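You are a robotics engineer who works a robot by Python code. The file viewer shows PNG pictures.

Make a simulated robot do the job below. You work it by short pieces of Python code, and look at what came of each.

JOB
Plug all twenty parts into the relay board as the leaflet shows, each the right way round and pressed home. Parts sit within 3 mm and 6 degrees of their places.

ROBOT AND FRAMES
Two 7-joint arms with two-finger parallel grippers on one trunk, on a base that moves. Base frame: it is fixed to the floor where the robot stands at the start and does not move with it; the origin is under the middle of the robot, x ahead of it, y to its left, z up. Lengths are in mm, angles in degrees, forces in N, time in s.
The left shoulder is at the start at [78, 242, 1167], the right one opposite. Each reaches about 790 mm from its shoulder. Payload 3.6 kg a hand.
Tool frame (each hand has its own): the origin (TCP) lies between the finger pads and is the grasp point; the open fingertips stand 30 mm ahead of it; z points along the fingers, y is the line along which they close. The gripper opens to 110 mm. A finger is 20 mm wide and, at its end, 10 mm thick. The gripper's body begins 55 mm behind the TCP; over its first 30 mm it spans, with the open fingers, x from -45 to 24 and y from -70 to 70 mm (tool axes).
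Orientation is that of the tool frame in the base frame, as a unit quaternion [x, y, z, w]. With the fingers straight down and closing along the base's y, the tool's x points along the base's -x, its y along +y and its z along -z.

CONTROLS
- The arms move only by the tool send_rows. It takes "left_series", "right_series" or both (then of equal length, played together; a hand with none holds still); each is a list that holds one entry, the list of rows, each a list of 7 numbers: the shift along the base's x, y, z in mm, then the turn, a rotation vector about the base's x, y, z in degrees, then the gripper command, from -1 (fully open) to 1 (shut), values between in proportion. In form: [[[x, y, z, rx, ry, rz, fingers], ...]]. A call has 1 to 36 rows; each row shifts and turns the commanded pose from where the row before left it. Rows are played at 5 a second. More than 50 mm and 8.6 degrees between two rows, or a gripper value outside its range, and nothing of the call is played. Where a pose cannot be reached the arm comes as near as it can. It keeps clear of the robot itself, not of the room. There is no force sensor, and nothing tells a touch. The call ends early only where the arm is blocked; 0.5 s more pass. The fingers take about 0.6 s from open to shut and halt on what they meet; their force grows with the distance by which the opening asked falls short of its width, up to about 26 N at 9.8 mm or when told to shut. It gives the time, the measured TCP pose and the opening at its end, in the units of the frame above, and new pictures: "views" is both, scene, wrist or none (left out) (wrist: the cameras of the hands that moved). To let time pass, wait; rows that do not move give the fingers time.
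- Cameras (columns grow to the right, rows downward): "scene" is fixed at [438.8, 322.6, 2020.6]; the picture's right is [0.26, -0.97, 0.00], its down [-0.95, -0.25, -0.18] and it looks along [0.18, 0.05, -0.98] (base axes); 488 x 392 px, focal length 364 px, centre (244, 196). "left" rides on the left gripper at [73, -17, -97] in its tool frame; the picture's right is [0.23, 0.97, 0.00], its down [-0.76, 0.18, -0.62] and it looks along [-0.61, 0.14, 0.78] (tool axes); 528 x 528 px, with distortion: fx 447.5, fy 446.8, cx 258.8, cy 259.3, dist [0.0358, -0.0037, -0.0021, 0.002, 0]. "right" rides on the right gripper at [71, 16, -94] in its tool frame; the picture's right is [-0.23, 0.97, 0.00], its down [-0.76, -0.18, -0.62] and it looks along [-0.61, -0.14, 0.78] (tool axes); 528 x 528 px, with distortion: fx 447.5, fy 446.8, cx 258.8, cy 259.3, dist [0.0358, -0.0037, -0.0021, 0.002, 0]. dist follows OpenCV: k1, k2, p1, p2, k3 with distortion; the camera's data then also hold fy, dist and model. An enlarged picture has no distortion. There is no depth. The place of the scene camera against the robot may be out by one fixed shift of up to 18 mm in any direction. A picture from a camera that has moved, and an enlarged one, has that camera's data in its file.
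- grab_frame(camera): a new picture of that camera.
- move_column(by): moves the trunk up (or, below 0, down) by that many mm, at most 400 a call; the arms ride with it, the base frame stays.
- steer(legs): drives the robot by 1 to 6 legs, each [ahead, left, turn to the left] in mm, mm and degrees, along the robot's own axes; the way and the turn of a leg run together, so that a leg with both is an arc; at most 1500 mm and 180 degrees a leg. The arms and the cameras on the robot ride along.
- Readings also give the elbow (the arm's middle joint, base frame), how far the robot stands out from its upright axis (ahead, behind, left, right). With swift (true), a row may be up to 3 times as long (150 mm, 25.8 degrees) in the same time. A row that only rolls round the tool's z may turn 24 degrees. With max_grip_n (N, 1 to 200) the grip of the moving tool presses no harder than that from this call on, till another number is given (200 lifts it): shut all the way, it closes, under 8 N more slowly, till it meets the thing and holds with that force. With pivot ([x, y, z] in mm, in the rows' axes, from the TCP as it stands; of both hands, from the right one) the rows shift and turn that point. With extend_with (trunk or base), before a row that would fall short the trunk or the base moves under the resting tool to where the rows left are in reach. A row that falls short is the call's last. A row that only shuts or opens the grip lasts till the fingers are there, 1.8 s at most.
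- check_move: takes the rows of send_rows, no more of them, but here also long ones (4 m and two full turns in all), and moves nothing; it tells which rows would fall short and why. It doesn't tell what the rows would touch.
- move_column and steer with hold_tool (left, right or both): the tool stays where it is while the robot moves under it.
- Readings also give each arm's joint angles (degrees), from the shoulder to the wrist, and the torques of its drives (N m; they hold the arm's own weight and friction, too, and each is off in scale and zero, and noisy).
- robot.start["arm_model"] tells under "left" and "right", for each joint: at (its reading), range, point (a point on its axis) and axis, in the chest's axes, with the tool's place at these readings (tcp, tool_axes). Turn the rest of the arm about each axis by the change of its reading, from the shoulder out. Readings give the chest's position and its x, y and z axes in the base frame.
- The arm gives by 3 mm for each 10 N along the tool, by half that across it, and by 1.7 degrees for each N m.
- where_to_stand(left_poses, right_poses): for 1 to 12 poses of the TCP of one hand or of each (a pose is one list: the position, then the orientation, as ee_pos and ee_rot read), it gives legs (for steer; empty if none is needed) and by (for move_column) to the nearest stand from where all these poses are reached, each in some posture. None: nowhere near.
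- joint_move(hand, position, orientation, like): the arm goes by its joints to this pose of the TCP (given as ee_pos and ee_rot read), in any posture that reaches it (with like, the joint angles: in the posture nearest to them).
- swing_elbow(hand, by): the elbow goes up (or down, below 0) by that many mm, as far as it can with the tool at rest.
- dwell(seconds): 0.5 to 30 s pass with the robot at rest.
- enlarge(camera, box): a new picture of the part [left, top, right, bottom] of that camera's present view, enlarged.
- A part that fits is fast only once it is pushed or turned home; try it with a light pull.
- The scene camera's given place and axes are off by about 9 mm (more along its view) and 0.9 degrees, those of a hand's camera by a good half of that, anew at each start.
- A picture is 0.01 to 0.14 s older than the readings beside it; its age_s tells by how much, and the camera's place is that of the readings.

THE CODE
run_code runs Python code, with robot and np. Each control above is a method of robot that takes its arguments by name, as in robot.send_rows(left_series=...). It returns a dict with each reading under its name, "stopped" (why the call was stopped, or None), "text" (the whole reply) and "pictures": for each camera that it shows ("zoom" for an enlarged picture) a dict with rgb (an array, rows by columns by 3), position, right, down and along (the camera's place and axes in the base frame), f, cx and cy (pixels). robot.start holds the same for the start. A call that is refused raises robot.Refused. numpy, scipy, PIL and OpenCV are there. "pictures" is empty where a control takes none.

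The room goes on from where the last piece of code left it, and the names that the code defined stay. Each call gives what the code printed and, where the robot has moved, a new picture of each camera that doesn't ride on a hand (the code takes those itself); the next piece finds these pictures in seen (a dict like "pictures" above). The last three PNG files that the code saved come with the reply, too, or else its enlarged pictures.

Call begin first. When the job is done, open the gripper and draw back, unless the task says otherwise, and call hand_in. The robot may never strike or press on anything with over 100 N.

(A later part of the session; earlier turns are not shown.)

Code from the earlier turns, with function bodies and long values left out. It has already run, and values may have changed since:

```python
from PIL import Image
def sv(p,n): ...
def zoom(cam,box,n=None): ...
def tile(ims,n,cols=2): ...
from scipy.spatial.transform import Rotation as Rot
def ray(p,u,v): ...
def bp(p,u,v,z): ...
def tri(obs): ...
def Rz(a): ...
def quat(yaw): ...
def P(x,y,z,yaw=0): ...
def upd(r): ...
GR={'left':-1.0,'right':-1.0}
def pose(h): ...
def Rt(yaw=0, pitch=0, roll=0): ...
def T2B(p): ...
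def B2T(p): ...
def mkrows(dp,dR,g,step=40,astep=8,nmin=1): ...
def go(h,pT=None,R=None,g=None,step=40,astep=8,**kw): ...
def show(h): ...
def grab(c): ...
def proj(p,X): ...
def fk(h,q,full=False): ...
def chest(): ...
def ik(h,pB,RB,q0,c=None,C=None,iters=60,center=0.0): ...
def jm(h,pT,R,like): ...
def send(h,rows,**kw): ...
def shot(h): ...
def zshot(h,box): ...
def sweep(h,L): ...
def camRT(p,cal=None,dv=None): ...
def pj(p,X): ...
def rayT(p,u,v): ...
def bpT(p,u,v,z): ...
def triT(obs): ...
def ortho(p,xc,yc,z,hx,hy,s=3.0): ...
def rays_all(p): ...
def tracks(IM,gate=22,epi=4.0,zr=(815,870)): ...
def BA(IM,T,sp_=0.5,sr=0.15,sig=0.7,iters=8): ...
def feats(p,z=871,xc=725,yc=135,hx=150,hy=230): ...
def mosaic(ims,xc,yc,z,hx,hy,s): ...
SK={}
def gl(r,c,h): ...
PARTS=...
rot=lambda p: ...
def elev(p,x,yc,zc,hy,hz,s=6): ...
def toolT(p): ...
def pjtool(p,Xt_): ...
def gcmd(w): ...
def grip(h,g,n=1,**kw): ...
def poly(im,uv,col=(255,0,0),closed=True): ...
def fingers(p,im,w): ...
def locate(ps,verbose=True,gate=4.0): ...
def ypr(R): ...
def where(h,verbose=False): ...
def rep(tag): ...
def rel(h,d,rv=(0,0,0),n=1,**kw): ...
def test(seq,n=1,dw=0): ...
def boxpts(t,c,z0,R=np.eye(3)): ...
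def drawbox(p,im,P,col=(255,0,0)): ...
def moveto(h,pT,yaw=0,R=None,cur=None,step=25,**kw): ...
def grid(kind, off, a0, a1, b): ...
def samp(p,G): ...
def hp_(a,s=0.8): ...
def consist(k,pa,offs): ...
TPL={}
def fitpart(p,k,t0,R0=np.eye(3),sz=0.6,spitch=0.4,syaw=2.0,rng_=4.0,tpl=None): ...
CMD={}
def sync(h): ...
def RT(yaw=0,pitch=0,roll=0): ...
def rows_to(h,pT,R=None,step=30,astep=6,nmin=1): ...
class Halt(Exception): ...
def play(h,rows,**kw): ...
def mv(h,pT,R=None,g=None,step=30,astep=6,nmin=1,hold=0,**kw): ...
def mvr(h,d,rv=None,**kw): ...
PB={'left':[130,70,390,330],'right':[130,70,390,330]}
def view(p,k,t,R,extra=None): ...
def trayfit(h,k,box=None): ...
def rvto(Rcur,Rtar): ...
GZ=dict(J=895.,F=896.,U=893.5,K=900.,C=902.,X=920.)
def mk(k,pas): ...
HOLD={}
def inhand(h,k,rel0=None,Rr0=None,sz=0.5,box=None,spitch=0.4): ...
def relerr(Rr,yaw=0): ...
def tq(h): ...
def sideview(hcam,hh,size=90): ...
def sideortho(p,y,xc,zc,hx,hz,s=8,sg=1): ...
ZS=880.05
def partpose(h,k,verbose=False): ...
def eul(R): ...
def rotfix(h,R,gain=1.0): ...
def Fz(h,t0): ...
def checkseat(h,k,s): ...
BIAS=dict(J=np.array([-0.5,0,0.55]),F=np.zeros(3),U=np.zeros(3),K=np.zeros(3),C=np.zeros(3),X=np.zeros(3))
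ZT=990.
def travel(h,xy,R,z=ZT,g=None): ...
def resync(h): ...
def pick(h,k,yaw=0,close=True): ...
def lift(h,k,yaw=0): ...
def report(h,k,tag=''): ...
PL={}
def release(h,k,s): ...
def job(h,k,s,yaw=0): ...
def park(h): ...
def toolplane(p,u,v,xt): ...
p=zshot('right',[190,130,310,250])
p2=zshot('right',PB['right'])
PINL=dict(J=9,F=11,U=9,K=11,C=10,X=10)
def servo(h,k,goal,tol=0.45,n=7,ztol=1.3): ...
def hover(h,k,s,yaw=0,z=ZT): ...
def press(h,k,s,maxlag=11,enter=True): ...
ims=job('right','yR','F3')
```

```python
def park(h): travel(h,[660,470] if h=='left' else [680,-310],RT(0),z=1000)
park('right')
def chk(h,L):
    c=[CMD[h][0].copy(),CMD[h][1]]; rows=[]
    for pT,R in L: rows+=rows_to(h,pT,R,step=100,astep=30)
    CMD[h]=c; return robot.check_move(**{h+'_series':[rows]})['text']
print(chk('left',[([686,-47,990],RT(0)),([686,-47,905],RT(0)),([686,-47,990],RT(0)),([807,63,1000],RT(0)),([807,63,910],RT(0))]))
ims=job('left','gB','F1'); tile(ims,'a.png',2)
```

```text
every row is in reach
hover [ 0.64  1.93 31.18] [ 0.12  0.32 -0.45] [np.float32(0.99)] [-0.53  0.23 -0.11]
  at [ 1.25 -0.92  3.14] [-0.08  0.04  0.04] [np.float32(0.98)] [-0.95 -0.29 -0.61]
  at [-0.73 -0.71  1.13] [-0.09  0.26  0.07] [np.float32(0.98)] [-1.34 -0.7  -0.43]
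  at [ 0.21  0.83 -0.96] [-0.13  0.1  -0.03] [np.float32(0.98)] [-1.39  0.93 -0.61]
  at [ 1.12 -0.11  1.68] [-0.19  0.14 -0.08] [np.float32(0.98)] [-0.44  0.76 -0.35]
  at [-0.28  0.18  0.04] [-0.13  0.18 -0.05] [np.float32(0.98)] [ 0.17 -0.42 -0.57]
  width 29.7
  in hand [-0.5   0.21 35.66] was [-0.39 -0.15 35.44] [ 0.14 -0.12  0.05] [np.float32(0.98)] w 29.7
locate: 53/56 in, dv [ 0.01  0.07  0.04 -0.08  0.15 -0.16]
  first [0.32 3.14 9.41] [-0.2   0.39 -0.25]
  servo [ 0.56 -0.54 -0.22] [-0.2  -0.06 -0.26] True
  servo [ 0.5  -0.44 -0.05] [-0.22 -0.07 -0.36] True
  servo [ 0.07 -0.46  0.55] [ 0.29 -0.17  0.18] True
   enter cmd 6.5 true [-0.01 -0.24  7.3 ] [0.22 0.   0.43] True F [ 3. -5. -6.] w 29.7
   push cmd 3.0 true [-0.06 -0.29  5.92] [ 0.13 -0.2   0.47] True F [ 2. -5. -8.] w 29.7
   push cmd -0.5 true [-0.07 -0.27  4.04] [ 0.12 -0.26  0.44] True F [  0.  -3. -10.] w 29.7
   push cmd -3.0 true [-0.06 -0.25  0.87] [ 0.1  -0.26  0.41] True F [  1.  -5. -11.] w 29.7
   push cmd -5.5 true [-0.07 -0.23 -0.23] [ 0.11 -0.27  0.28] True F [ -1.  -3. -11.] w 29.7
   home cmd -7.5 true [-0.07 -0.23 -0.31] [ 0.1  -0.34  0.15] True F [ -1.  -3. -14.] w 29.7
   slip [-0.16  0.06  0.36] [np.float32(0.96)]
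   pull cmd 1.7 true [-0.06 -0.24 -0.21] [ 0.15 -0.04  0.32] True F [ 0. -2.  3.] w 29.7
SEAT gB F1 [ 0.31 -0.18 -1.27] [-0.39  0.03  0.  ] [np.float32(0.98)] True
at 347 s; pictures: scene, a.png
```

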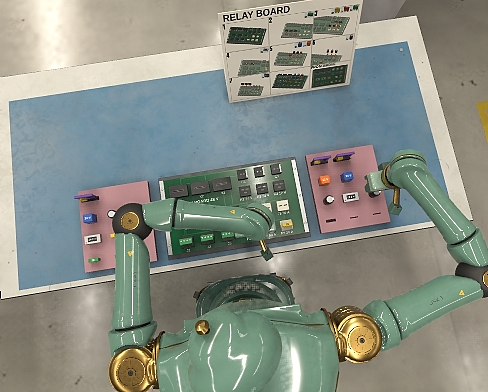

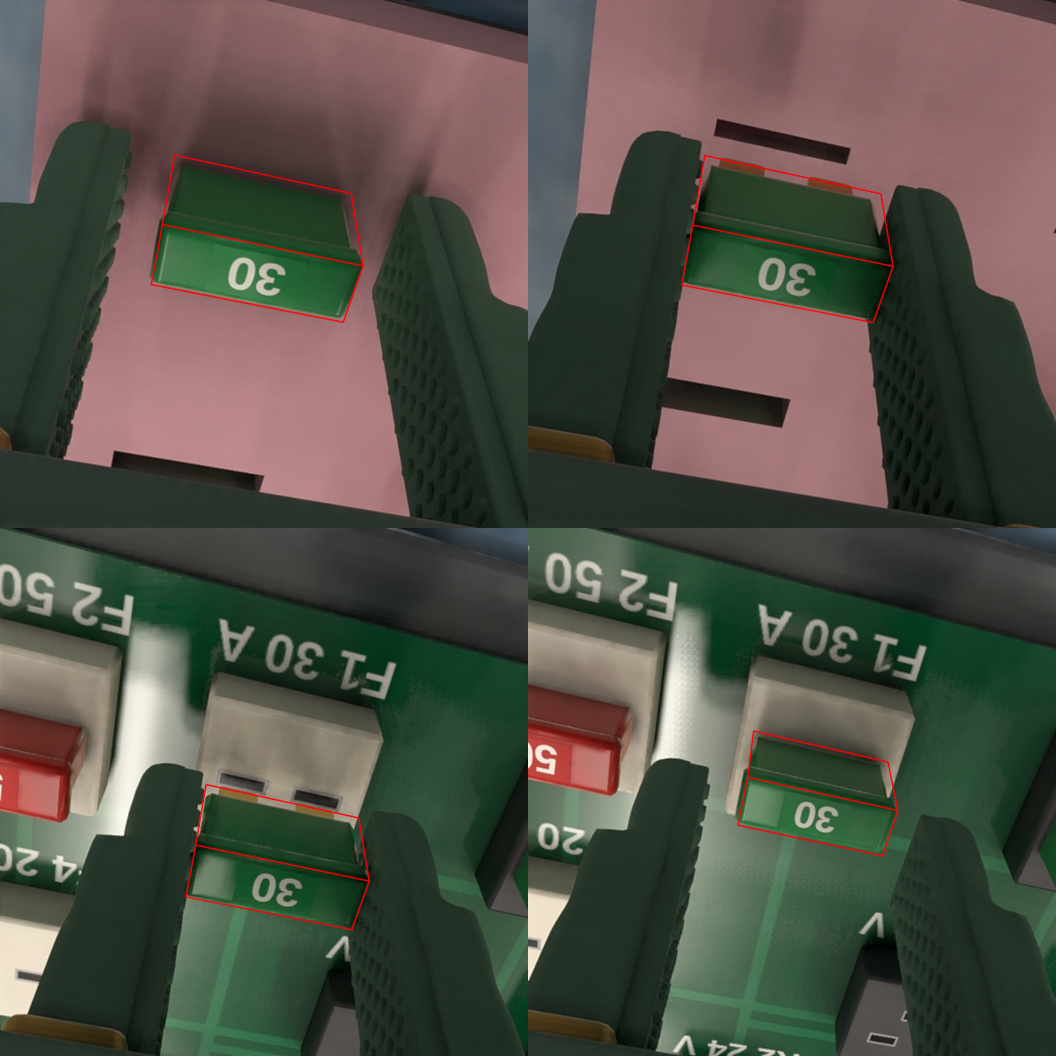

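```python
ims=job('left','yL','F4'); tile(ims,'a.png',2)
```

```text
hover [ 0.67  0.02 31.2 ] [-0.14  0.14 -0.36] [np.float32(0.99)] [-0.48 -0.9  -0.23]
  at [ 1.14 -0.42  4.2 ] [-0.2  0.2 -0.4] [np.float32(0.99)] [ 0.55 -0.41 -0.12]
  at [ 0.43 -0.24  0.15] [-0.29  0.1  -0.36] [np.float32(0.98)] [ 0.19 -0.67 -0.27]
  width 29.9
  in hand [-0.34  0.23 35.66] was [ 0.37  0.46 35.55] [0.57 0.04 0.36] [np.float32(0.97)] w 29.9
locate: 118/121 in, dv [ 0.13 -0.07  0.04  1.66  0.82 -0.28]
  first [0.58 0.62 9.75] [-0.03  0.33 -0.28]
  servo [ 0.06  0.57 -0.49] [-0.04 -0.2  -0.24] True
  servo [0.64 0.45 0.1 ] [-0.06 -0.23 -0.26] True
  servo [-0.09 -0.69  0.62] [-0.08 -0.2  -0.25] True
  servo [ 0.43 -1.03 -0.97] [-0.08 -0.21 -0.25] True
  servo [-0.15  0.31 -0.35] [-0.05 -0.26 -0.28] True
   enter cmd 6.5 true [-0.14  0.01  8.47] [-0.08 -0.21 -0.1 ] True F [ 1. -5. -6.] w 29.9
   push cmd 3.0 true [-0.16  0.06  5.9 ] [-0.1  -0.24 -0.22] True F [ 0. -1. -6.] w 29.9
   push cmd -0.5 true [-0.16  0.07  4.38] [-0.09 -0.28 -0.28] True F [  1.  -4. -11.] w 29.9
   push cmd -3.0 true [-0.15  0.15  1.66] [-0.12 -0.27 -0.39] True F [  2.  -3. -11.] w 29.9
   push cmd -5.5 true [-0.18  0.13 -0.09] [-0.11 -0.47 -0.45] True F [  1.  -4. -13.] w 29.9
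   home cmd -7.5 true [-0.2   0.09 -0.22] [-0.11 -0.52 -0.26] True F [  0.  -2. -16.] w 29.9
   slip [-0.21 -0.08  0.43] [np.float32(0.94)]
   pull cmd 1.8 true [-0.11  0.06 -0.25] [-0.11  0.03 -0.11] True F [ 3. -5. -2.] w 29.9
SEAT yL F4 [ 0.47  0.09 -1.38] [-0.27  0.13  0.  ] [np.float32(0.97)] True
at 373 s; pictures: scene, a.png
```

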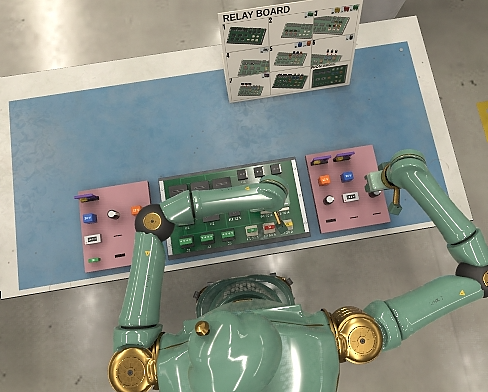

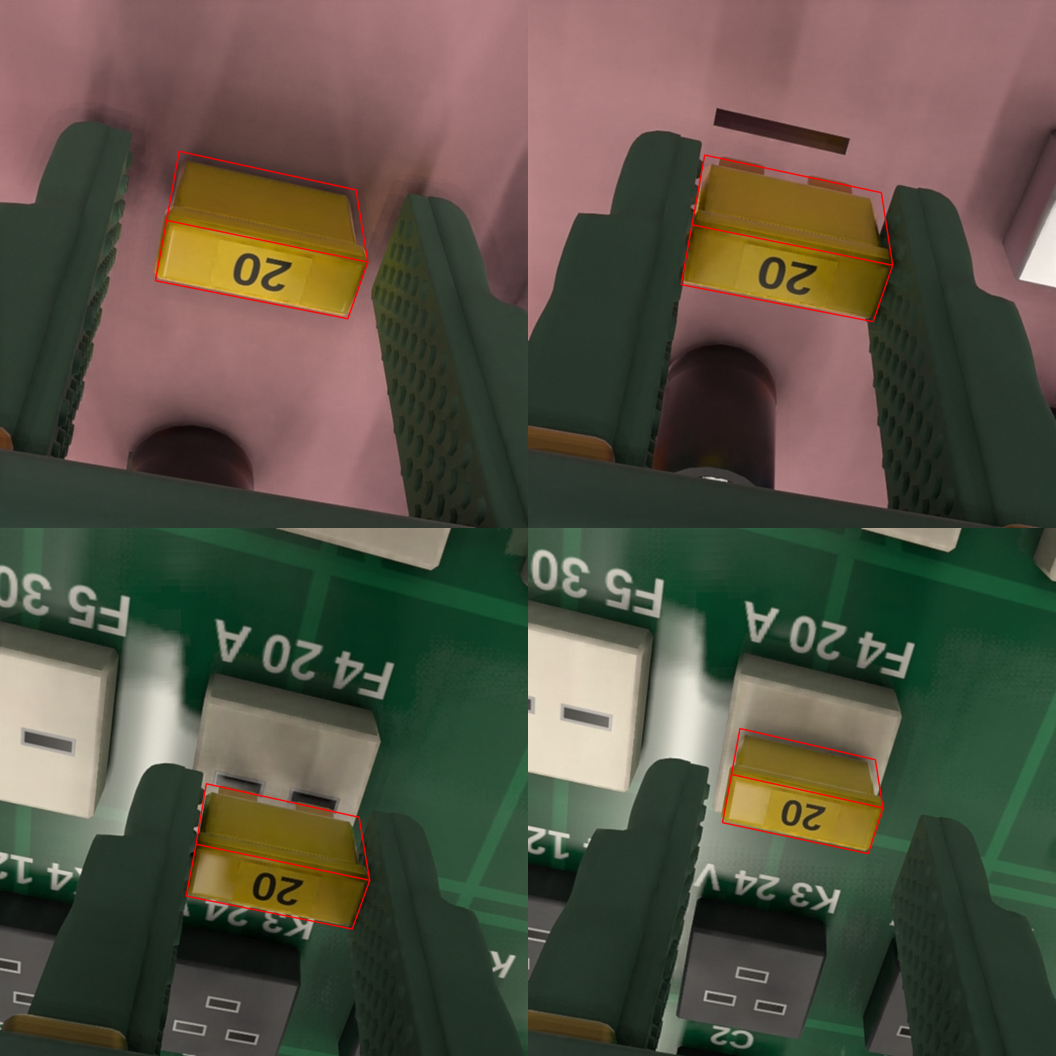

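```python
ims=job('left','gA','F5'); tile(ims,'a.png',2); show('left')
```

```text
hover [ 2.44  0.76 31.12] [-0.08  0.07 -0.26] [np.float32(0.99)] [-0.25 -0.33 -0.33]
  at [-0.79 -0.71  3.24] [-0.1  -0.11 -0.22] [np.float32(0.99)] [-0.7   1.73 -0.44]
  at [-0.01  0.41  0.03] [-0.08 -0.13 -0.28] [np.float32(0.99)] [-0.7   0.39 -0.45]
  width 30.0
  in hand [-0.1   0.22 35.71] was [ 0.07 -0.24 35.43] [0.14 0.22 0.27] [np.float32(0.98)] w 30.0
locate: 85/92 in, dv [ 0.17 -0.03 -0.03  0.06 -0.62 -0.14]
  first [ 2.66 -1.63  9.73] [-0.19  0.05 -0.16]
  servo [-0.07  1.93 -0.88] [-0.12  0.03 -0.15] True
  servo [-0.39  0.38  0.43] [-0.13  0.04 -0.19] True
  servo [-0.04 -0.02 -0.26] [-0.14  0.07 -0.15] True
   enter cmd 6.5 true [-0.2   0.04  8.67] [-0.16  0.15 -0.24] True F [ 1.  0. -3.] w 30.0
   push cmd 3.0 true [-0.24  0.07  5.75] [-0.12  0.04 -0.13] True F [ 0.  0. -5.] w 30.0
   push cmd -0.5 true [-0.24  0.08  4.44] [-0.11  0.03 -0.2 ] True F [  1.  -1. -10.] w 30.0
   push cmd -3.0 true [-0.31 -0.07  0.26] [-0.11  0.01 -0.39] True F [ 0.  1. -8.] w 30.0
   home cmd -5.0 true [-0.31 -0.06  0.23] [-0.1  -0.05 -0.42] True F [  2.  -2. -12.] w 30.0
   slip [-0.33 -0.04  0.48] [np.float32(0.95)]
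   pull cmd 2.2 true [-0.31 -0.07  0.27] [-0.11  0.   -0.25] True F [-1.  1. 10.] w 30.0
SEAT gA F5 [ 0.43  0.16 -1.3 ] [-0.17  0.09  0.  ] [np.float32(0.97)] True
left T [684.98 -47.7  942.6 ] ypr [-0.16  0.3  -0.29] w 38.0 q [98.5, -18.2, -95.0, 65.7, 123.4, -102.7, 117.4] elb [ 633.84  236.03 1157.5 ] t 399.9
at 400 s; pictures: scene, a.png
```

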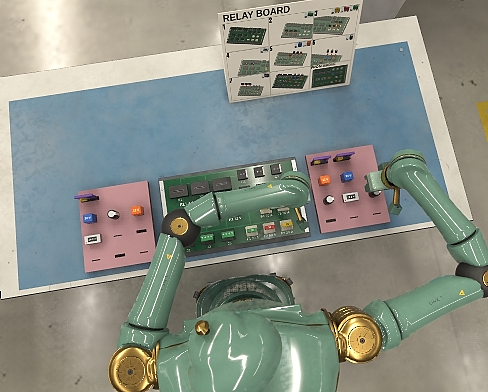

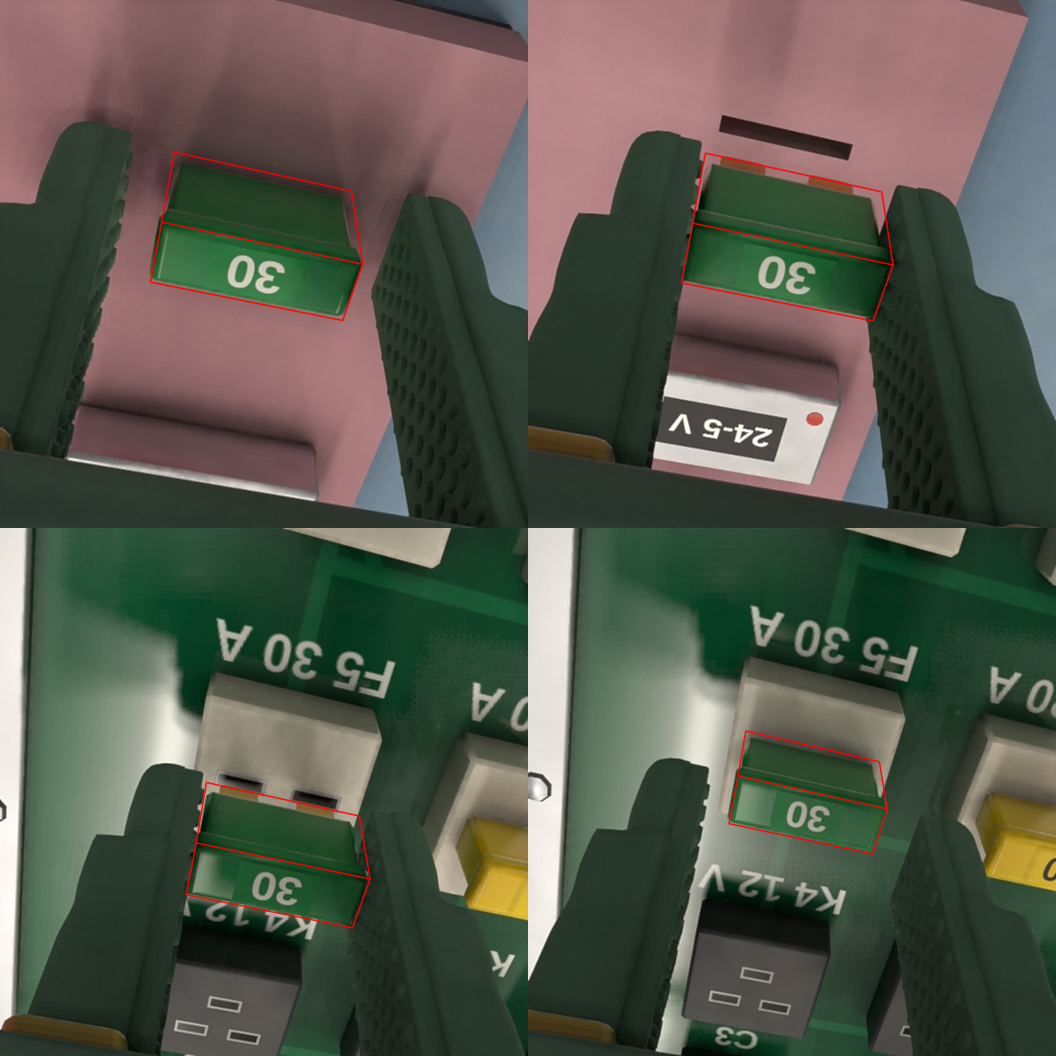

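```python
ims=pick('left','uL')
def showpins(k,yaw=0):
    travel('left',[670,290],RT(yaw),z=1060)
    GR['right']=-1.0
    if CMD['right'][0][1]<-50:
        mv('right',[680,-100,1060],RT(90)); mv('right',[680,0,1040],RT(90,0,55),hold=2)
    upd(robot.dwell(seconds=0.5))
    tt=B2T(pose('left')[0]); a=shot('right'); zb_=tt[2]-HOLD['left'][0][2]; c=pj(a,[tt[0],tt[1],zb_])[0]
    z=zshot('right',[c[0]-45,c[1]-45,c[0]+45,c[1]+45])
    return sideortho(z,tt[1],tt[0],zb_,33,33)
def unshow():
    mv('right',[680,-100,1050],RT(90)); mv('right',[680,-300,1020],RT(0))
ims.append(showpins('uL',0)); ims.append(showpins('uL',-35)); tile(ims,'a.png',2)
```

```text
hover [ 2.55 -0.76 25.5 ] [-0.11  0.55 -0.22] [np.float32(0.95)] [ 0.61  0.41 -0.29]
  at [-1.96  0.78  4.18] [-0.15  0.59 -0.28] [np.float32(0.95)] [-0.6  -0.07  0.81]
  at [-0.56  0.18  0.79] [-0.16  0.54 -0.33] [np.float32(0.95)] [ 0.04 -0.9   0.54]
  width 48.6
  in hand [-1.48  0.19 33.22] was [-0.87  0.02 33.68] [-0.21 -0.48  0.33] [np.float32(0.93)] w 48.6
at 422 s; pictures: scene, a.png
```

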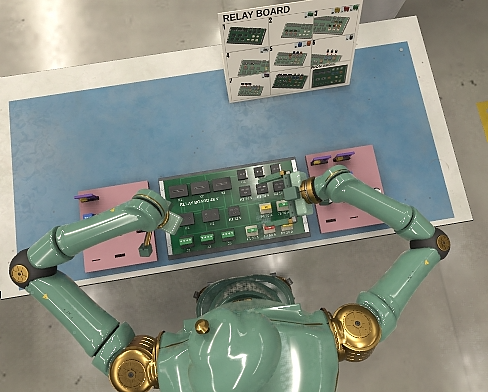

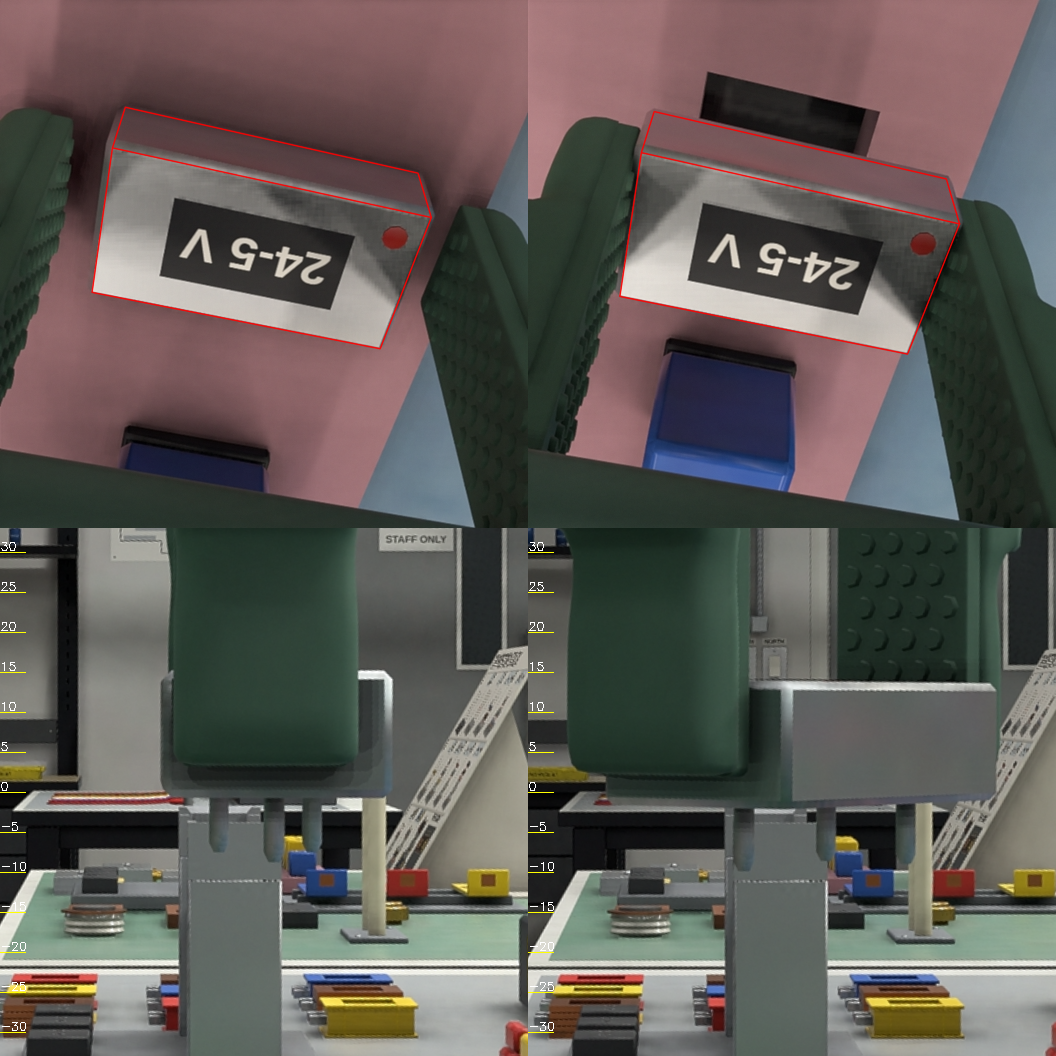

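```python
PINL['U']=8; unshow()
ims=hover('left','uL','U1'); press('left','uL','U1'); ims+=release('left','uL','U1'); tile(ims,'a.png',2); park('left')
```

```text
locate: 32/34 in, dv [ 0.07  0.02 -0.02  0.83  0.97 -0.91]
  first [ 2.41 -0.61  8.65] [-0.01  0.34 -0.29]
  servo [-1.02  0.77  0.09] [-0.07 -0.13 -0.31] True
  servo [-0.11  0.57 -0.46] [-0.03  0.27  0.23] True
  servo [ 0.32 -0.77 -0.14] [-0.08  0.2   0.23] True
  servo [-0.11  0.54  0.38] [-0.05  0.23  0.24] True
  servo [ 0.62 -0.63  0.5 ] [-0.06  0.3   0.33] True
  servo [-0.88 -0.43 -0.2 ] [-0.08 -0.19 -0.26] True
  servo [ 0.9  -0.12  0.7 ] [-0.02 -0.1  -0.35] True
Traceback (most recent call last):
  File "code53", line 3, in <module>
    ims=hover('left','uL','U1'); press('left','uL','U1'); ims+=release('left','uL','U1'); tile(ims,'a.png',2); park('left')
  File "code47", line 19, in hover
    if not ok or np.linalg.norm((t-goal)[:2])>0.8: Image.fromarray(view(p,k,t,R)).save('a.png'); raise Halt('not lined up')
                                                                                                 ^^^^^^^^^^^^^^^^^^^^^^^^^^
Halt: not lined up
at 435 s; pictures: scene, a.png
```

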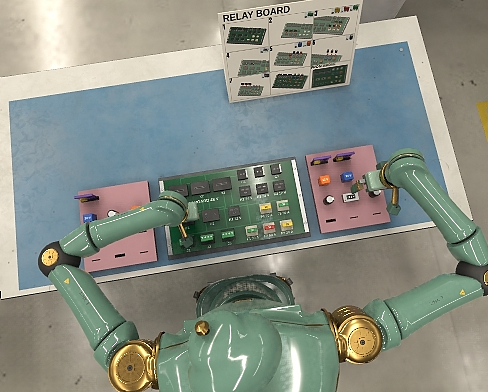

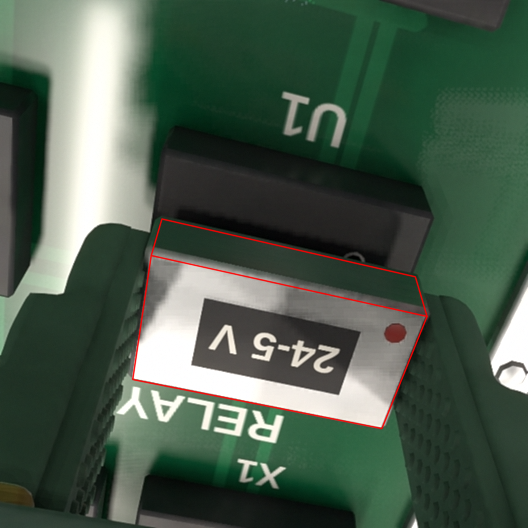

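```python
def servo(h,k,goal,n=7):
    B=[]
    for i in range(n):
        t,R,ok,p,tt=partpose(h,k); e=t-goal; print('  servo',e,eul(R),ok)
        if abs(eul(R)).max()>0.6:
            rv=rotfix(h,R,0.7); mvr(h,-e*0.7-np.cross(np.radians(rv),t-tt),rv,hold=1); B=[]; continue
        if ok: B.append(t-CMD[h][0])
        if not B: mvr(h,[0,0,1],hold=1); continue
        want=goal-np.mean(B[-5:],0); d=want-CMD[h][0]
        if len(B)>=3 and np.linalg.norm(d[:2])<0.35 and np.linalg.norm(e[:2])<0.8: break
        if i==n-1: break
        if np.linalg.norm(d)<0.9: want=want+[0,0,0.9 if d[2]>=0 else -0.9]
        mv(h,want,hold=1)
    PL.update(c0=CMD[h][0].copy(),z0=CMD[h][0][2]+np.mean(B[-5:],0)[2]-ZS,tq=tq(h),xy=(goal-np.mean(B[-5:],0))[:2])
    print('  mean error',(CMD[h][0]+np.mean(B[-5:],0)-goal),len(B))
    return t,R,len(B)>=3,p
def hover(h,k,s,yaw=0,z=ZT,far=True):
    ty=PARTS[k][3]; goal=np.r_[SK[s],ZS+PINL[ty]+3.5]; Rg=Rot.from_matrix(HOLD[h][1].T); off=Rg.apply(HOLD[h][0])
    if far: travel(h,(goal-off)[:2],Rg,z=z); mv(h,goal-off+[0,0,9],step=12,hold=1)
    t,R,ok,p,tt=partpose(h,k,True); print('  first',t-goal,eul(R))
    mvr(h,(goal-t)*[0.7,0.7,1],rotfix(h,R,0.5),hold=1)
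    t,R,ok,p=servo(h,k,goal)
    PL.update(seat=np.r_[SK[s],ZS])
    if not ok or np.linalg.norm(PL['xy']-CMD[h][0][:2])>0.7: Image.fromarray(view(p,k,t,R)).save('a.png'); raise Halt('not lined up')
    return [view(p,k,t,R)]
def press(h,k,s,maxlag=11,enter=True):
    ty=PARTS[k][3]; L=PINL[ty]
    if enter:
        z=CMD[h][0][2]
        play(h,rows_to(h,np.r_[PL['xy'],z-1])+rows_to(h,np.r_[PL['xy'],z-(PL['z0']-(L-4.5))],nmin=3)+[[0,0,0,0,0,0,1.]]); e,c,ok=report(h,k,'enter')
        if e[2]>L-0.9: raise Halt('pins did not enter')
    for i in range(9):
        mvr(h,[0,0,-3.5 if i<2 else -2.5],nmin=2,hold=1); e,c,ok=report(h,k,'push')
        if e[2]<0.8 and e[2]-c>3: break
        if e[2]-c>maxlag: raise Halt('does not seat')
        if i>=1:
            b=inhand(h,k); d=b[0]+BIAS[ty]-HOLD[h][0]
            if abs(d).max()>1.3 or min(b[2])<0.5: print('   slip',d,b[2]); Image.fromarray(b[3]).save('a.png'); raise Halt('slipping')
    e0=e
    mvr(h,[0,0,-2],nmin=1,hold=1); e,c,ok=report(h,k,'home')
    b=inhand(h,k); print('   slip',b[0]+BIAS[ty]-HOLD[h][0],b[2])
    gap=e[2]-(b[0]+BIAS[ty]-HOLD[h][0])[2]
    if gap>1.0 or e0[2]-e[2]>0.6: raise Halt('not home: gap %.1f'%gap)
    mvr(h,[0,0,e[2]-c+2.0],nmin=4,hold=1); e2,c,ok=report(h,k,'pull')
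    if e2[2]-e[2]>0.7: raise Halt('came up on pull')
    mvr(h,[0,0,-2.5],nmin=1,hold=1)
ims=hover('left','uL','U1',far=False); press('left','uL','U1'); ims+=release('left','uL','U1'); tile(ims,'a.png',2); park('left')
```

```text
locate: 45/45 in, dv [-0.01  0.    0.05  0.3   0.07 -0.12]
  first [ 0.88 -0.12  0.7 ] [-0.03 -0.11 -0.35]
  servo [-1.17  0.04 -0.18] [-0.13 -0.24  0.18] True
  servo [ 1.41 -0.26  0.34] [-0.06 -0.23  0.14] True
  servo [ 0.85  0.75 -0.31] [-0.08 -0.21  0.18] True
  servo [0.27 0.7  1.19] [-0.11 -0.21  0.17] True
  mean error [0.07 0.18 0.97] 4
   enter cmd 3.5 true [-0.47  0.15  6.4 ] [-0.13 -0.41  0.02] True F [-0. -0. -7.] w 48.6
   push cmd 0.0 true [-0.42  0.09  4.36] [-0.12 -0.23  0.11] True F [  4.  -2. -13.] w 48.6
   push cmd -3.5 true [-0.41  0.09  0.51] [-0.13 -0.45  0.19] True F [  1.  -2. -10.] w 48.6
   home cmd -5.5 true [-0.41  0.09  0.4 ] [-0.13 -0.48  0.09] True F [  1.  -2. -12.] w 48.6
   slip [ 0.08 -0.08 -0.14] [np.float32(0.91)]
   pull cmd 2.4 true [-0.39  0.13  0.42] [-0.15 -0.09 -0.  ] True F [-0. -0.  6.] w 48.6
SEAT uL U1 [-0.57  0.02  0.68] [-0.23 -0.31 -0.  ] [np.float32(0.97)] True
at 447 s; pictures: scene, a.png
```

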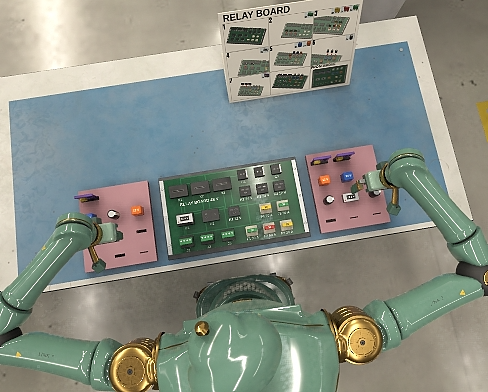

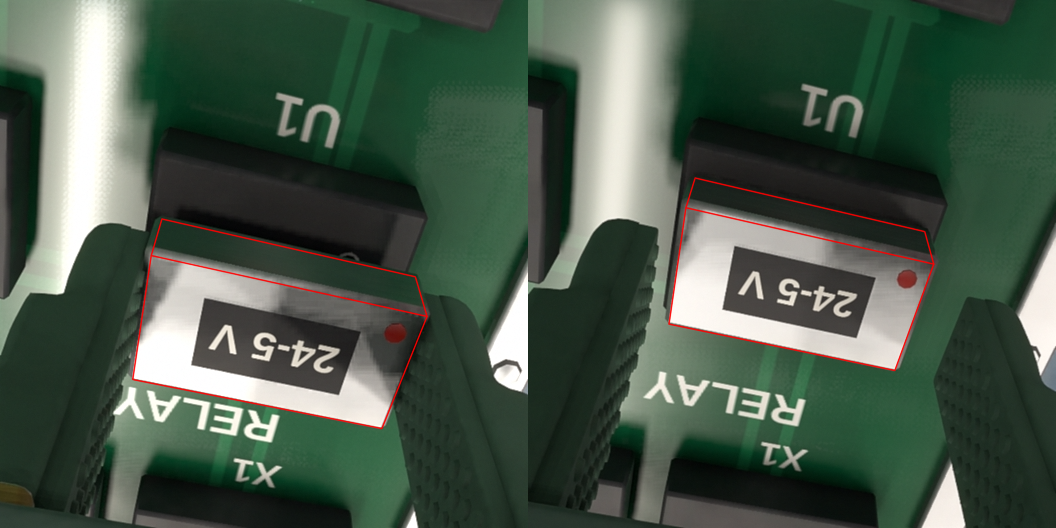

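```python
BIAS['U']=np.array([-0.15,0,0.45])
ims=job('right','uR','U2'); tile(ims,'a.png',2); park('right')
```

```text
hover [ 1.64  1.76 26.53] [ 0.02  0.02 -0.25] [np.float32(0.98)] [0.01 0.53 0.63]
  at [-0.75 -1.76  5.91] [ 0.01  0.51 -0.14] [np.float32(0.94)] [ 0.38  0.7  -0.17]
  at [ 0.24 -0.46  0.12] [ 0.08  0.59 -0.04] [np.float32(0.94)] [ 0.72  0.71 -0.4 ]
  width 49.0
  in hand [-0.66  0.3  33.28] was [-0.1   0.48 33.02] [-0.1  -0.67  0.04] [np.float32(0.93)] w 49.0
locate: 47/50 in, dv [ 0.01  0.07 -0.11  0.11  1.06 -0.95]
  first [ 0.5   0.56 10.81] [ 0.01 -0.07 -0.05]
  servo [-0.4  -0.01 -0.54] [ 0.03 -0.11 -0.1 ] True
  servo [0.54 0.19 1.8 ] [-0.02 -0.11 -0.06] True
  servo [-0.25 -0.39 -0.19] [ 0.01 -0.07 -0.12] True
  mean error [-0.08 -0.13 -0.06] 3
   enter cmd 3.5 true [-0.12  0.02  6.15] [ 0.01 -0.19  0.1 ] True F [ 1. -1. -6.] w 49.0
   push cmd 0.0 true [-0.12  0.15  4.51] [-0.01 -0.28 -0.02] True F [  3.   3. -10.] w 49.0
   push cmd -3.5 true [-0.16  0.11  1.83] [-0.01 -0.19  0.19] True F [  3.   3. -12.] w 49.0
   push cmd -6.0 true [-0.16  0.12  0.07] [-0.04 -0.17  0.21] True F [  2.   2. -12.] w 49.0
   home cmd -8.0 true [-0.11  0.12 -0.35] [-0.   -0.01 -0.05] True F [  2.   2. -17.] w 49.0
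   slip [-0.15 -0.06  0.16] [np.float32(0.94)]
   pull cmd 1.7 true [-0.09  0.12 -0.38] [ 0.02  0.04 -0.12] True F [4. 1. 6.] w 49.0
SEAT uR U2 [-0.33  0.13  0.24] [-0.02 -0.34 -0.  ] [np.float32(0.98)] True
at 474 s; pictures: scene, a.png
```

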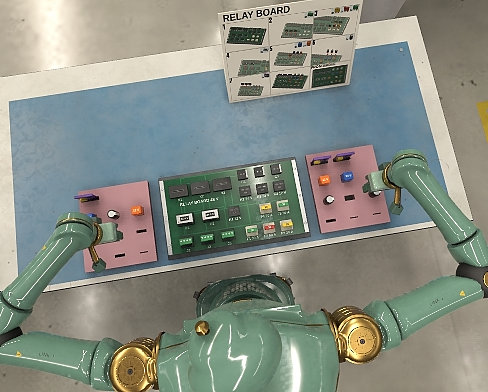

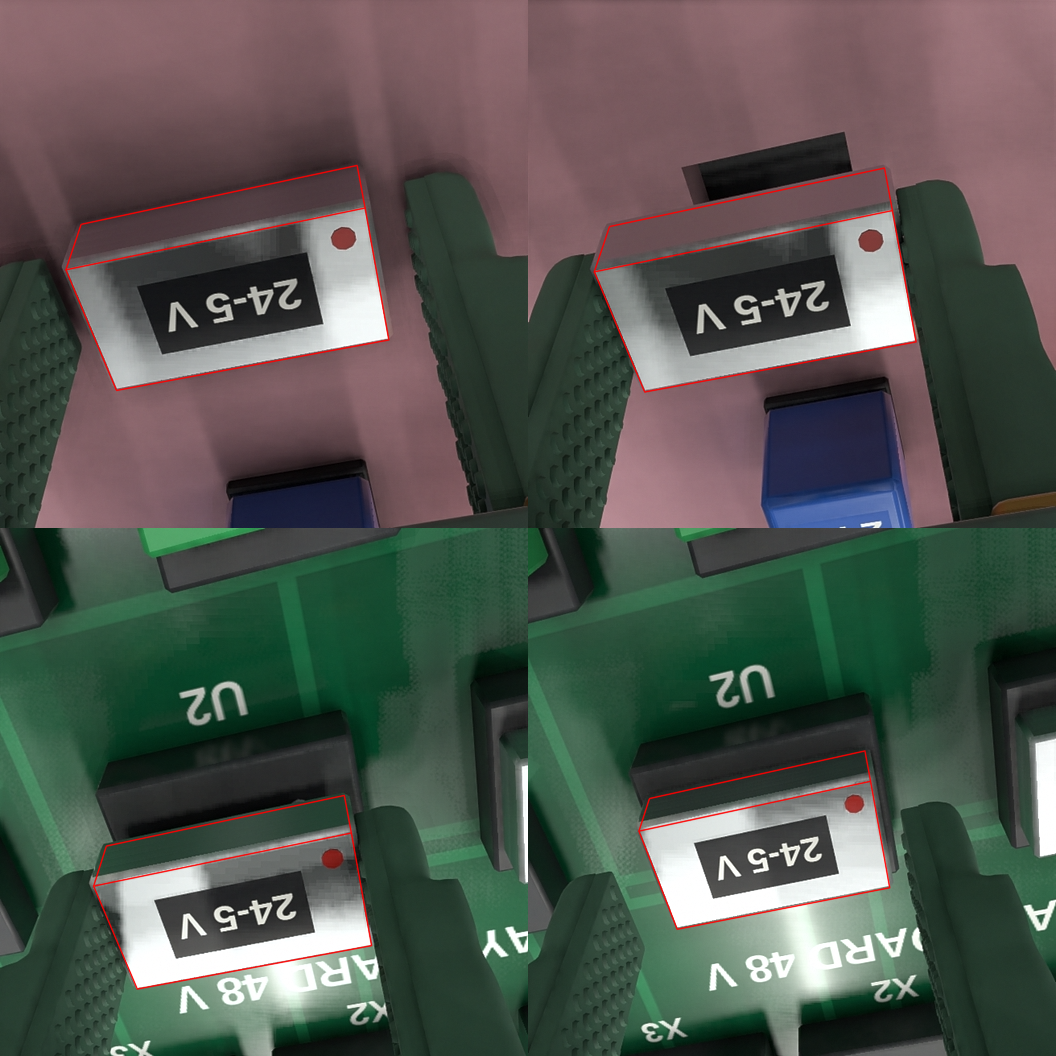

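```python
GZ['K']=904.; TPL['oL']=TPL['oR']
ims=pick('left','oL')
ims.append(showpins('oL',0)); ims.append(showpins('oL',-55)); tile(ims,'a.png',2)
```

```text
hover [ 2.2   0.59 34.81] [-0.04  0.13 -0.36] [np.float32(0.97)] [-0.15  0.55  0.4 ]
  at [-0.65  0.17  5.37] [-0.11  0.07 -0.44] [np.float32(0.96)] [-0.58 -0.28 -0.39]
  at [ 0.05 -1.11  0.03] [-0.14 -0.08 -0.52] [np.float32(0.97)] [-0.6  -0.21 -0.81]
  at [-0.33 -0.08  0.56] [-0.1  -0.02 -0.43] [np.float32(0.97)] [ 0.26 -0.26 -0.74]
  width 28.7
  in hand [-0.7   0.49 44.5 ] was [-0.31  0.41 43.96] [0.3  0.07 0.43] [np.float32(0.95)] w 28.7
at 493 s; pictures: scene, a.png
```

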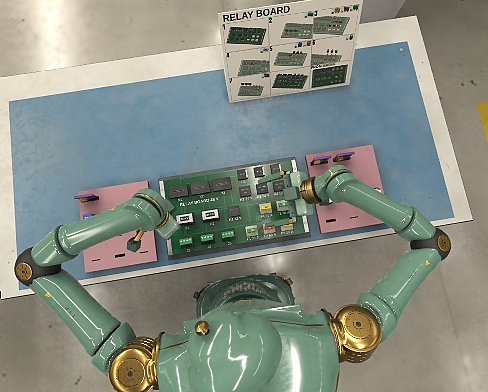

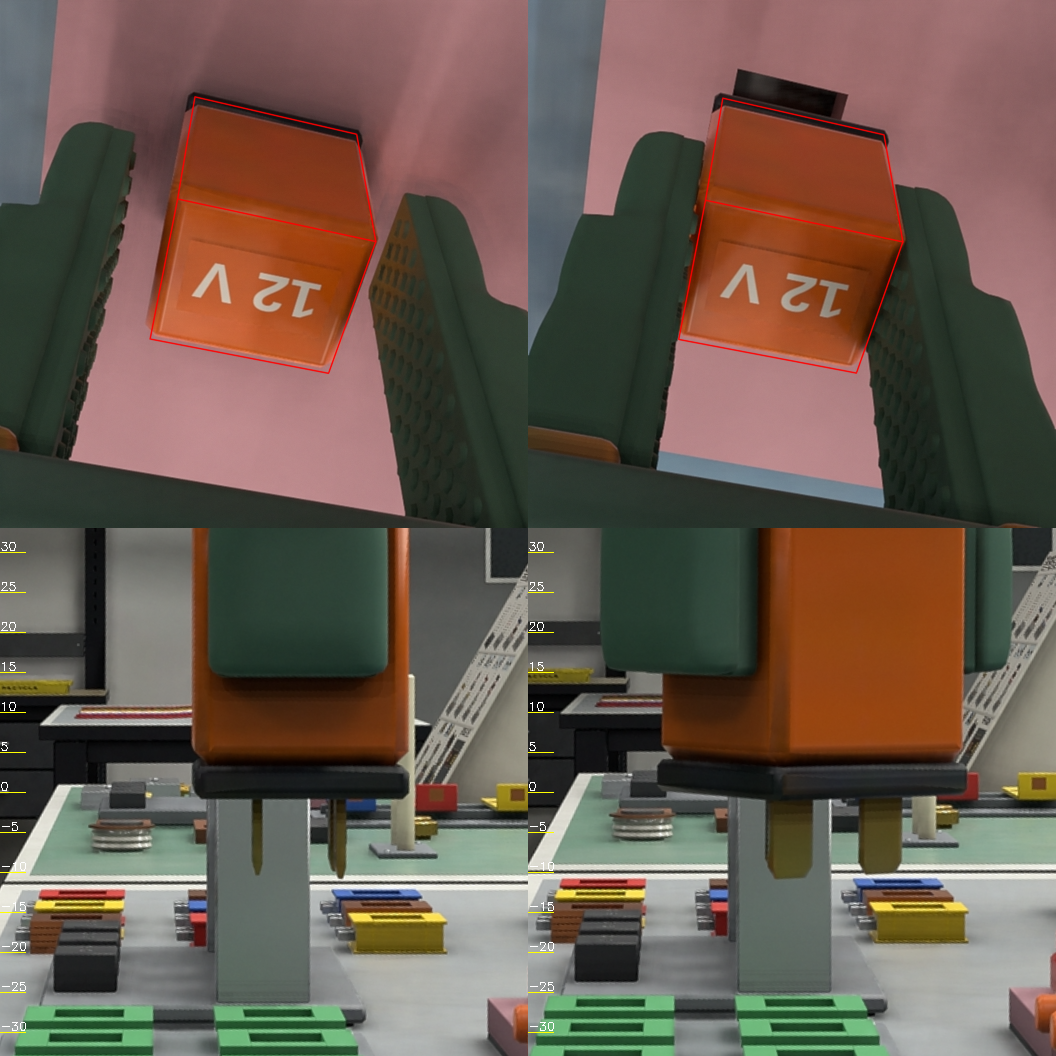

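```python
PINL['K']=10; unshow()
ims=hover('left','oL','K1'); press('left','oL','K1'); ims+=release('left','oL','K1'); tile(ims,'a.png',2)
```

```text
locate: 65/70 in, dv [ 0.   -0.02 -0.04  0.39 -0.58 -0.17]
  first [1.98 0.59 8.89] [-0.13  0.02 -0.38]
  servo [ 1.29  0.47 -0.16] [-0.16 -0.07 -0.31] True
  servo [-0.69 -0.35  0.43] [-0.12 -0.04 -0.31] True
  servo [-0.21 -0.56 -1.17] [-0.14 -0.01 -0.3 ] True
  mean error [-0.07 -0.19 -0.99] 3
   enter cmd 5.5 true [-0.17 -0.19  8.67] [-0.04 -0.19 -0.23] True F [-1. -1. -3.] w 28.7
   push cmd 2.0 true [-0.19  0.31  6.36] [-0.04 -0.22 -0.24] True F [-1. -0. -6.] w 28.7
   push cmd -1.5 true [-0.16  0.25  4.85] [ 0.17 -0.14 -0.01] True F [ -2.  -2. -11.] w 28.7
   push cmd -4.0 true [-0.17  0.22  4.09] [ 0.15 -0.17  0.06] True F [  1.  -5. -16.] w 28.7
   push cmd -6.5 true [-0.15  0.24  0.12] [ 0.15 -0.13  0.05] True F [ -0.  -4. -12.] w 28.7
   home cmd -8.5 true [-0.16  0.24  0.14] [ 0.14 -0.12  0.03] True F [  1.  -6. -19.] w 28.7
   slip [-0.2  -0.24  0.12] [np.float32(0.95)]
   pull cmd 2.1 true [-0.13  0.24  0.18] [0.13 0.14 0.09] True F [-1. -2.  5.] w 28.7
SEAT oL K1 [ 0.2  -0.04  0.03] [-0.12  0.03  0.  ] [np.float32(0.97)] True
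at 512 s; pictures: scene, a.png
```

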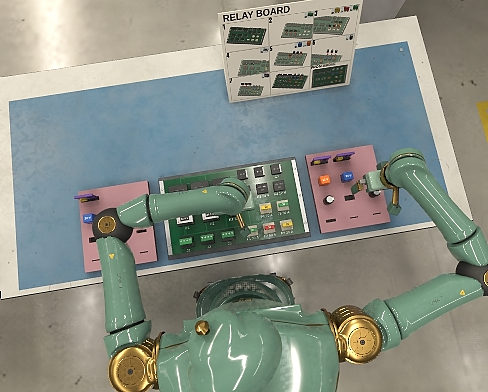

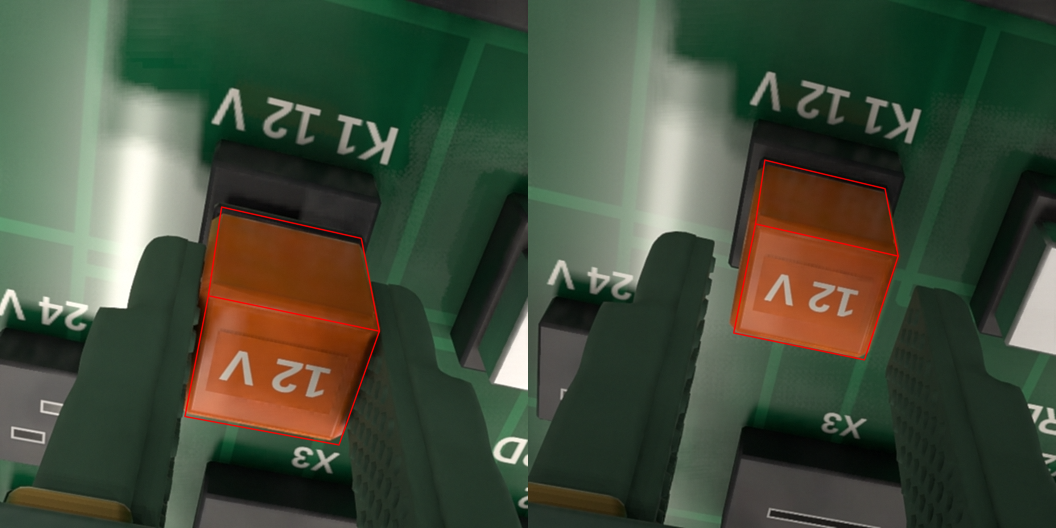

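```python
ims=job('left','bL','K2'); tile(ims,'a.png',2); park('left')
```

```text
hover [-0.09 -0.63 36.98] [-0.25  0.22 -0.19] [np.float32(0.99)] [-0.07 -0.9  -0.09]
  at [0.99 0.9  6.17] [-0.28 -0.22 -0.26] [np.float32(0.98)] [ 0.06 -0.97 -0.13]
  at [ 0.27  0.39 -0.28] [-0.27 -0.31 -0.32] [np.float32(0.98)] [0.33 0.04 0.12]
  width 29.1
  in hand [ 0.83  0.33 42.92] was [ 0.51 -0.16 43.12] [0.25 0.37 0.31] [np.float32(0.98)] w 29.1
locate: 83/91 in, dv [ 0.05  0.02 -0.03  0.03 -0.26  0.59]
  first [ 1.76  0.06 10.57] [ 0.02  0.06 -0.47]
  servo [ 1.19  0.8  -0.46] [ 0.04  0.03 -0.41] True
  servo [-0.91 -0.56  0.89] [ 0.01  0.07 -0.07] True
  servo [ 0.87 -0.72 -0.87] [0.06 0.06 0.05] True
  servo [-0.24 -0.34  0.73] [0.03 0.06 0.03] True
  mean error [-0.06 -0.09  0.18] 4
   enter cmd 5.5 true [-0.01  0.54  7.72] [ 0.04  0.05 -0.08] True F [-1.  3. -3.] w 29.1
   push cmd 2.0 true [-0.01  0.41  5.71] [ 0.09  0.08 -0.15] True F [ 1. -0. -8.] w 29.1
   push cmd -1.5 true [-0.06  0.25  4.32] [ 0.11 -0.19 -0.03] True F [ -2.  -1. -11.] w 29.1
   push cmd -4.0 true [-0.06  0.01  0.63] [ 0.1  -0.13 -0.02] True F [-4.  2. -9.] w 29.1
   home cmd -6.0 true [-0.07  0.02 -0.21] [ 0.12 -0.23 -0.12] True F [ -4.   1. -11.] w 29.1
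   slip [-0.26 -0.15  0.08] [np.float32(0.96)]
Traceback (most recent call last):
  File "code58", line 2, in <module>
    ims=job('left','bL','K2'); tile(ims,'a.png',2); park('left')
  File "code43", line 75, in job
    ims=pick(h,k,yaw); ims+=hover(h,k,s,yaw); press(h,k,s); ims+=release(h,k,s); return ims
                                              ~~~~~^^^^^^^
  File "code54", line 44, in press
    if gap>1.0 or e0[2]-e[2]>0.6: raise Halt('not home: gap %.1f'%gap)
                                  ^^^^^^^^^^^^^^^^^^^^^^^^^^^^^^^^^^^^
Halt: not home: gap -0.3
at 534 s; pictures: scene, 973_zoom.png, 975_zoom.png, 976_zoom.png
```

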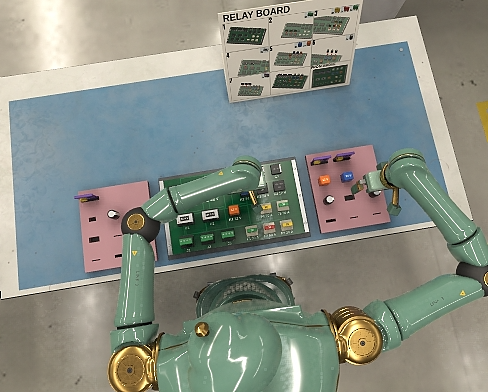

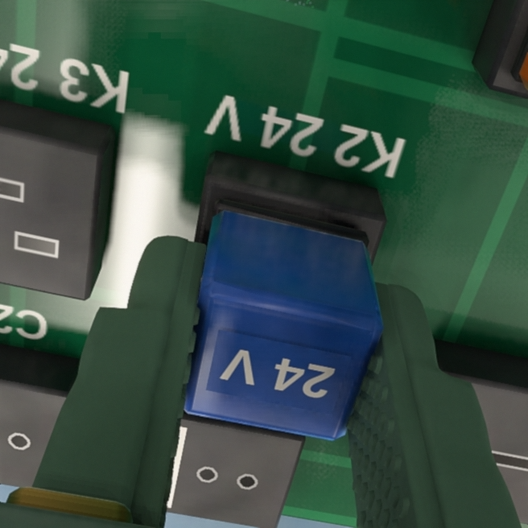

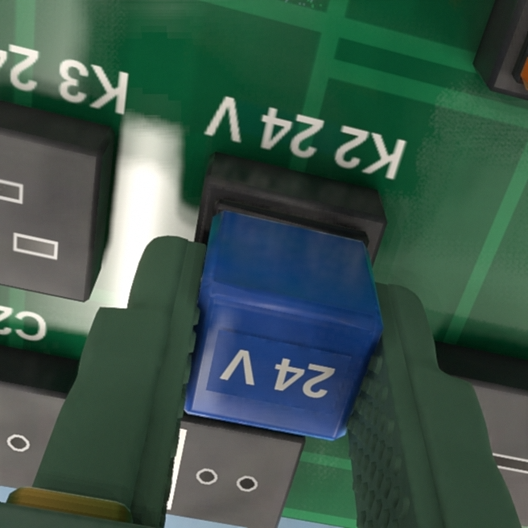

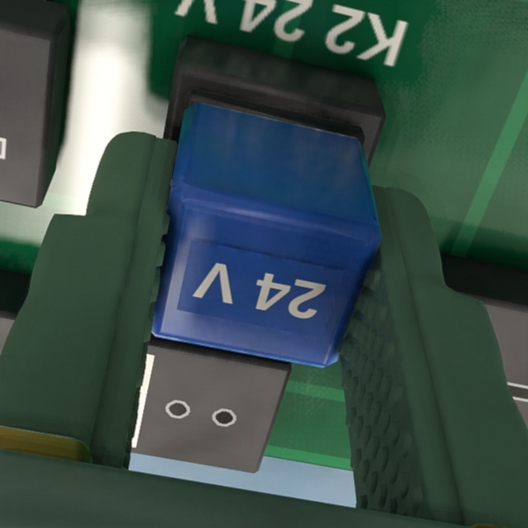

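```python
def finish(h,k,s,e0):
    ty=PARTS[k][3]
    for j in range(3):
        mvr(h,[0,0,-2],nmin=1,hold=1); e,c,ok=report(h,k,'home')
        if e0[2]-e[2]<0.5 and e[2]-c>6.3: break
        e0=e
    b=inhand(h,k); print('   slip',b[0]+BIAS[ty]-HOLD[h][0],b[2])
    gap=e[2]-(b[0]+BIAS[ty]-HOLD[h][0])[2]
    if gap>1.0: raise Halt('not home: gap %.1f'%gap)
    mvr(h,[0,0,e[2]-c+2.0],nmin=4,hold=1); e2,c,ok=report(h,k,'pull')
    if e2[2]-e[2]>0.7: raise Halt('came up on pull')
    mvr(h,[0,0,-2.5],nmin=1,hold=1)
def press(h,k,s,maxlag=11,enter=True):
    ty=PARTS[k][3]; L=PINL[ty]
    if enter:
        z=CMD[h][0][2]
        play(h,rows_to(h,np.r_[PL['xy'],z-1])+rows_to(h,np.r_[PL['xy'],z-(PL['z0']-(L-4.5))],nmin=3)+[[0,0,0,0,0,0,1.]]); e,c,ok=report(h,k,'enter')
        if e[2]>L-0.9: raise Halt('pins did not enter')
    for i in range(9):
        mvr(h,[0,0,-3.5 if i<2 else -2.5],nmin=2,hold=1); e,c,ok=report(h,k,'push')
        if e[2]<0.8 and e[2]-c>3: break
        if e[2]-c>maxlag: raise Halt('does not seat')
        if i>=1:
            b=inhand(h,k); d=b[0]+BIAS[ty]-HOLD[h][0]
            if abs(d).max()>1.3 or min(b[2])<0.5: print('   slip',d,b[2]); Image.fromarray(b[3]).save('a.png'); raise Halt('slipping')
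    finish(h,k,s,e)
finish('left','bL','K2',np.array([0,0,-0.21])); ims=release('left','bL','K2'); park('left')
ims+=job('right','bR','K3'); tile(ims,'a.png',3)
```

```text
home cmd -8.0 true [-0.06  0.02 -0.25] [ 0.11 -0.25 -0.19] True F [ -3.  -0. -15.] w 29.1
   slip [-0.25 -0.16  0.06] [np.float32(0.96)]
   pull cmd 1.7 true [-0.03  0.03 -0.18] [ 0.06  0.11 -0.09] True F [-2.  2.  4.] w 29.1
SEAT bL K2 [ 0.22 -0.08 -0.17] [-0.05  0.09  0.  ] [np.float32(0.98)] True
hover [ 0.55 -1.71 37.98] [ 0.01  0.11 -0.09] [np.float32(0.98)] [ 0.85 -0.56 -0.21]
  at [0.16 0.91 3.98] [ 0.04  0.08 -0.05] [np.float32(0.99)] [-0.99 -0.49 -0.31]
  at [ 0.55 -0.68  0.52] [ 0.09  0.16 -0.01] [np.float32(0.99)] [ 1.15 -0.19 -0.4 ]
  at [ 0.32  0.44 -0.27] [-0.07 -0.   -0.15] [np.float32(0.99)] [ 0.   -0.8  -0.98]
  width 28.9
  in hand [-0.34  0.4  43.58] was [ 0.32 -0.33 43.13] [0.   0.09 0.15] [np.float32(0.98)] w 28.9
locate: 126/130 in, dv [ 0.07  0.02 -0.01  0.44  0.23  0.07]
  first [ 0.3   0.04 11.34] [ 0.08 -0.19 -0.08]
  servo [ 0.31  0.45 -0.86] [ 0.09 -0.2  -0.09] True
  servo [ 0.72 -0.18  1.21] [ 0.07 -0.2  -0.05] True
  servo [ 1.19 -0.03 -0.31] [ 0.07 -0.17 -0.11] True
  servo [-0.1  -0.41  1.83] [ 0.11 -0.2  -0.07] True
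  mean error [-0.02 -0.1   1.13] 4
   enter cmd 5.5 true [ 0.05 -0.    7.34] [ 0.08 -0.44  0.04] True F [-0.  1. -8.] w 28.9
   push cmd 2.0 true [0.09 0.26 5.9 ] [ 0.05 -0.25 -0.12] True F [  2.   2. -10.] w 28.9
   push cmd -1.5 true [0.04 0.44 4.76] [ 0.04 -0.5  -0.13] True F [  1.   4. -17.] w 28.9
   push cmd -4.0 true [0.1  0.4  0.91] [ 0.1  -0.28  0.05] True F [  3.   2. -14.] w 28.9
   push cmd -6.5 true [0.09 0.39 0.15] [ 0.11 -0.32  0.08] True F [  2.   2. -16.] w 28.9
   home cmd -8.5 true [0.09 0.39 0.15] [ 0.11 -0.34  0.08] True F [  1.   1. -21.] w 28.9
   slip [-0.19 -0.14  0.18] [np.float32(0.96)]
   pull cmd 2.1 true [0.07 0.38 0.16] [ 0.09 -0.34  0.07] True F [-5. -3.  5.] w 28.9
SEAT bR K3 [ 0.34  0.18 -0.19] [-0.01 -0.05 -0.  ] [np.float32(0.97)] True
at 565 s; pictures: scene, a.png
```

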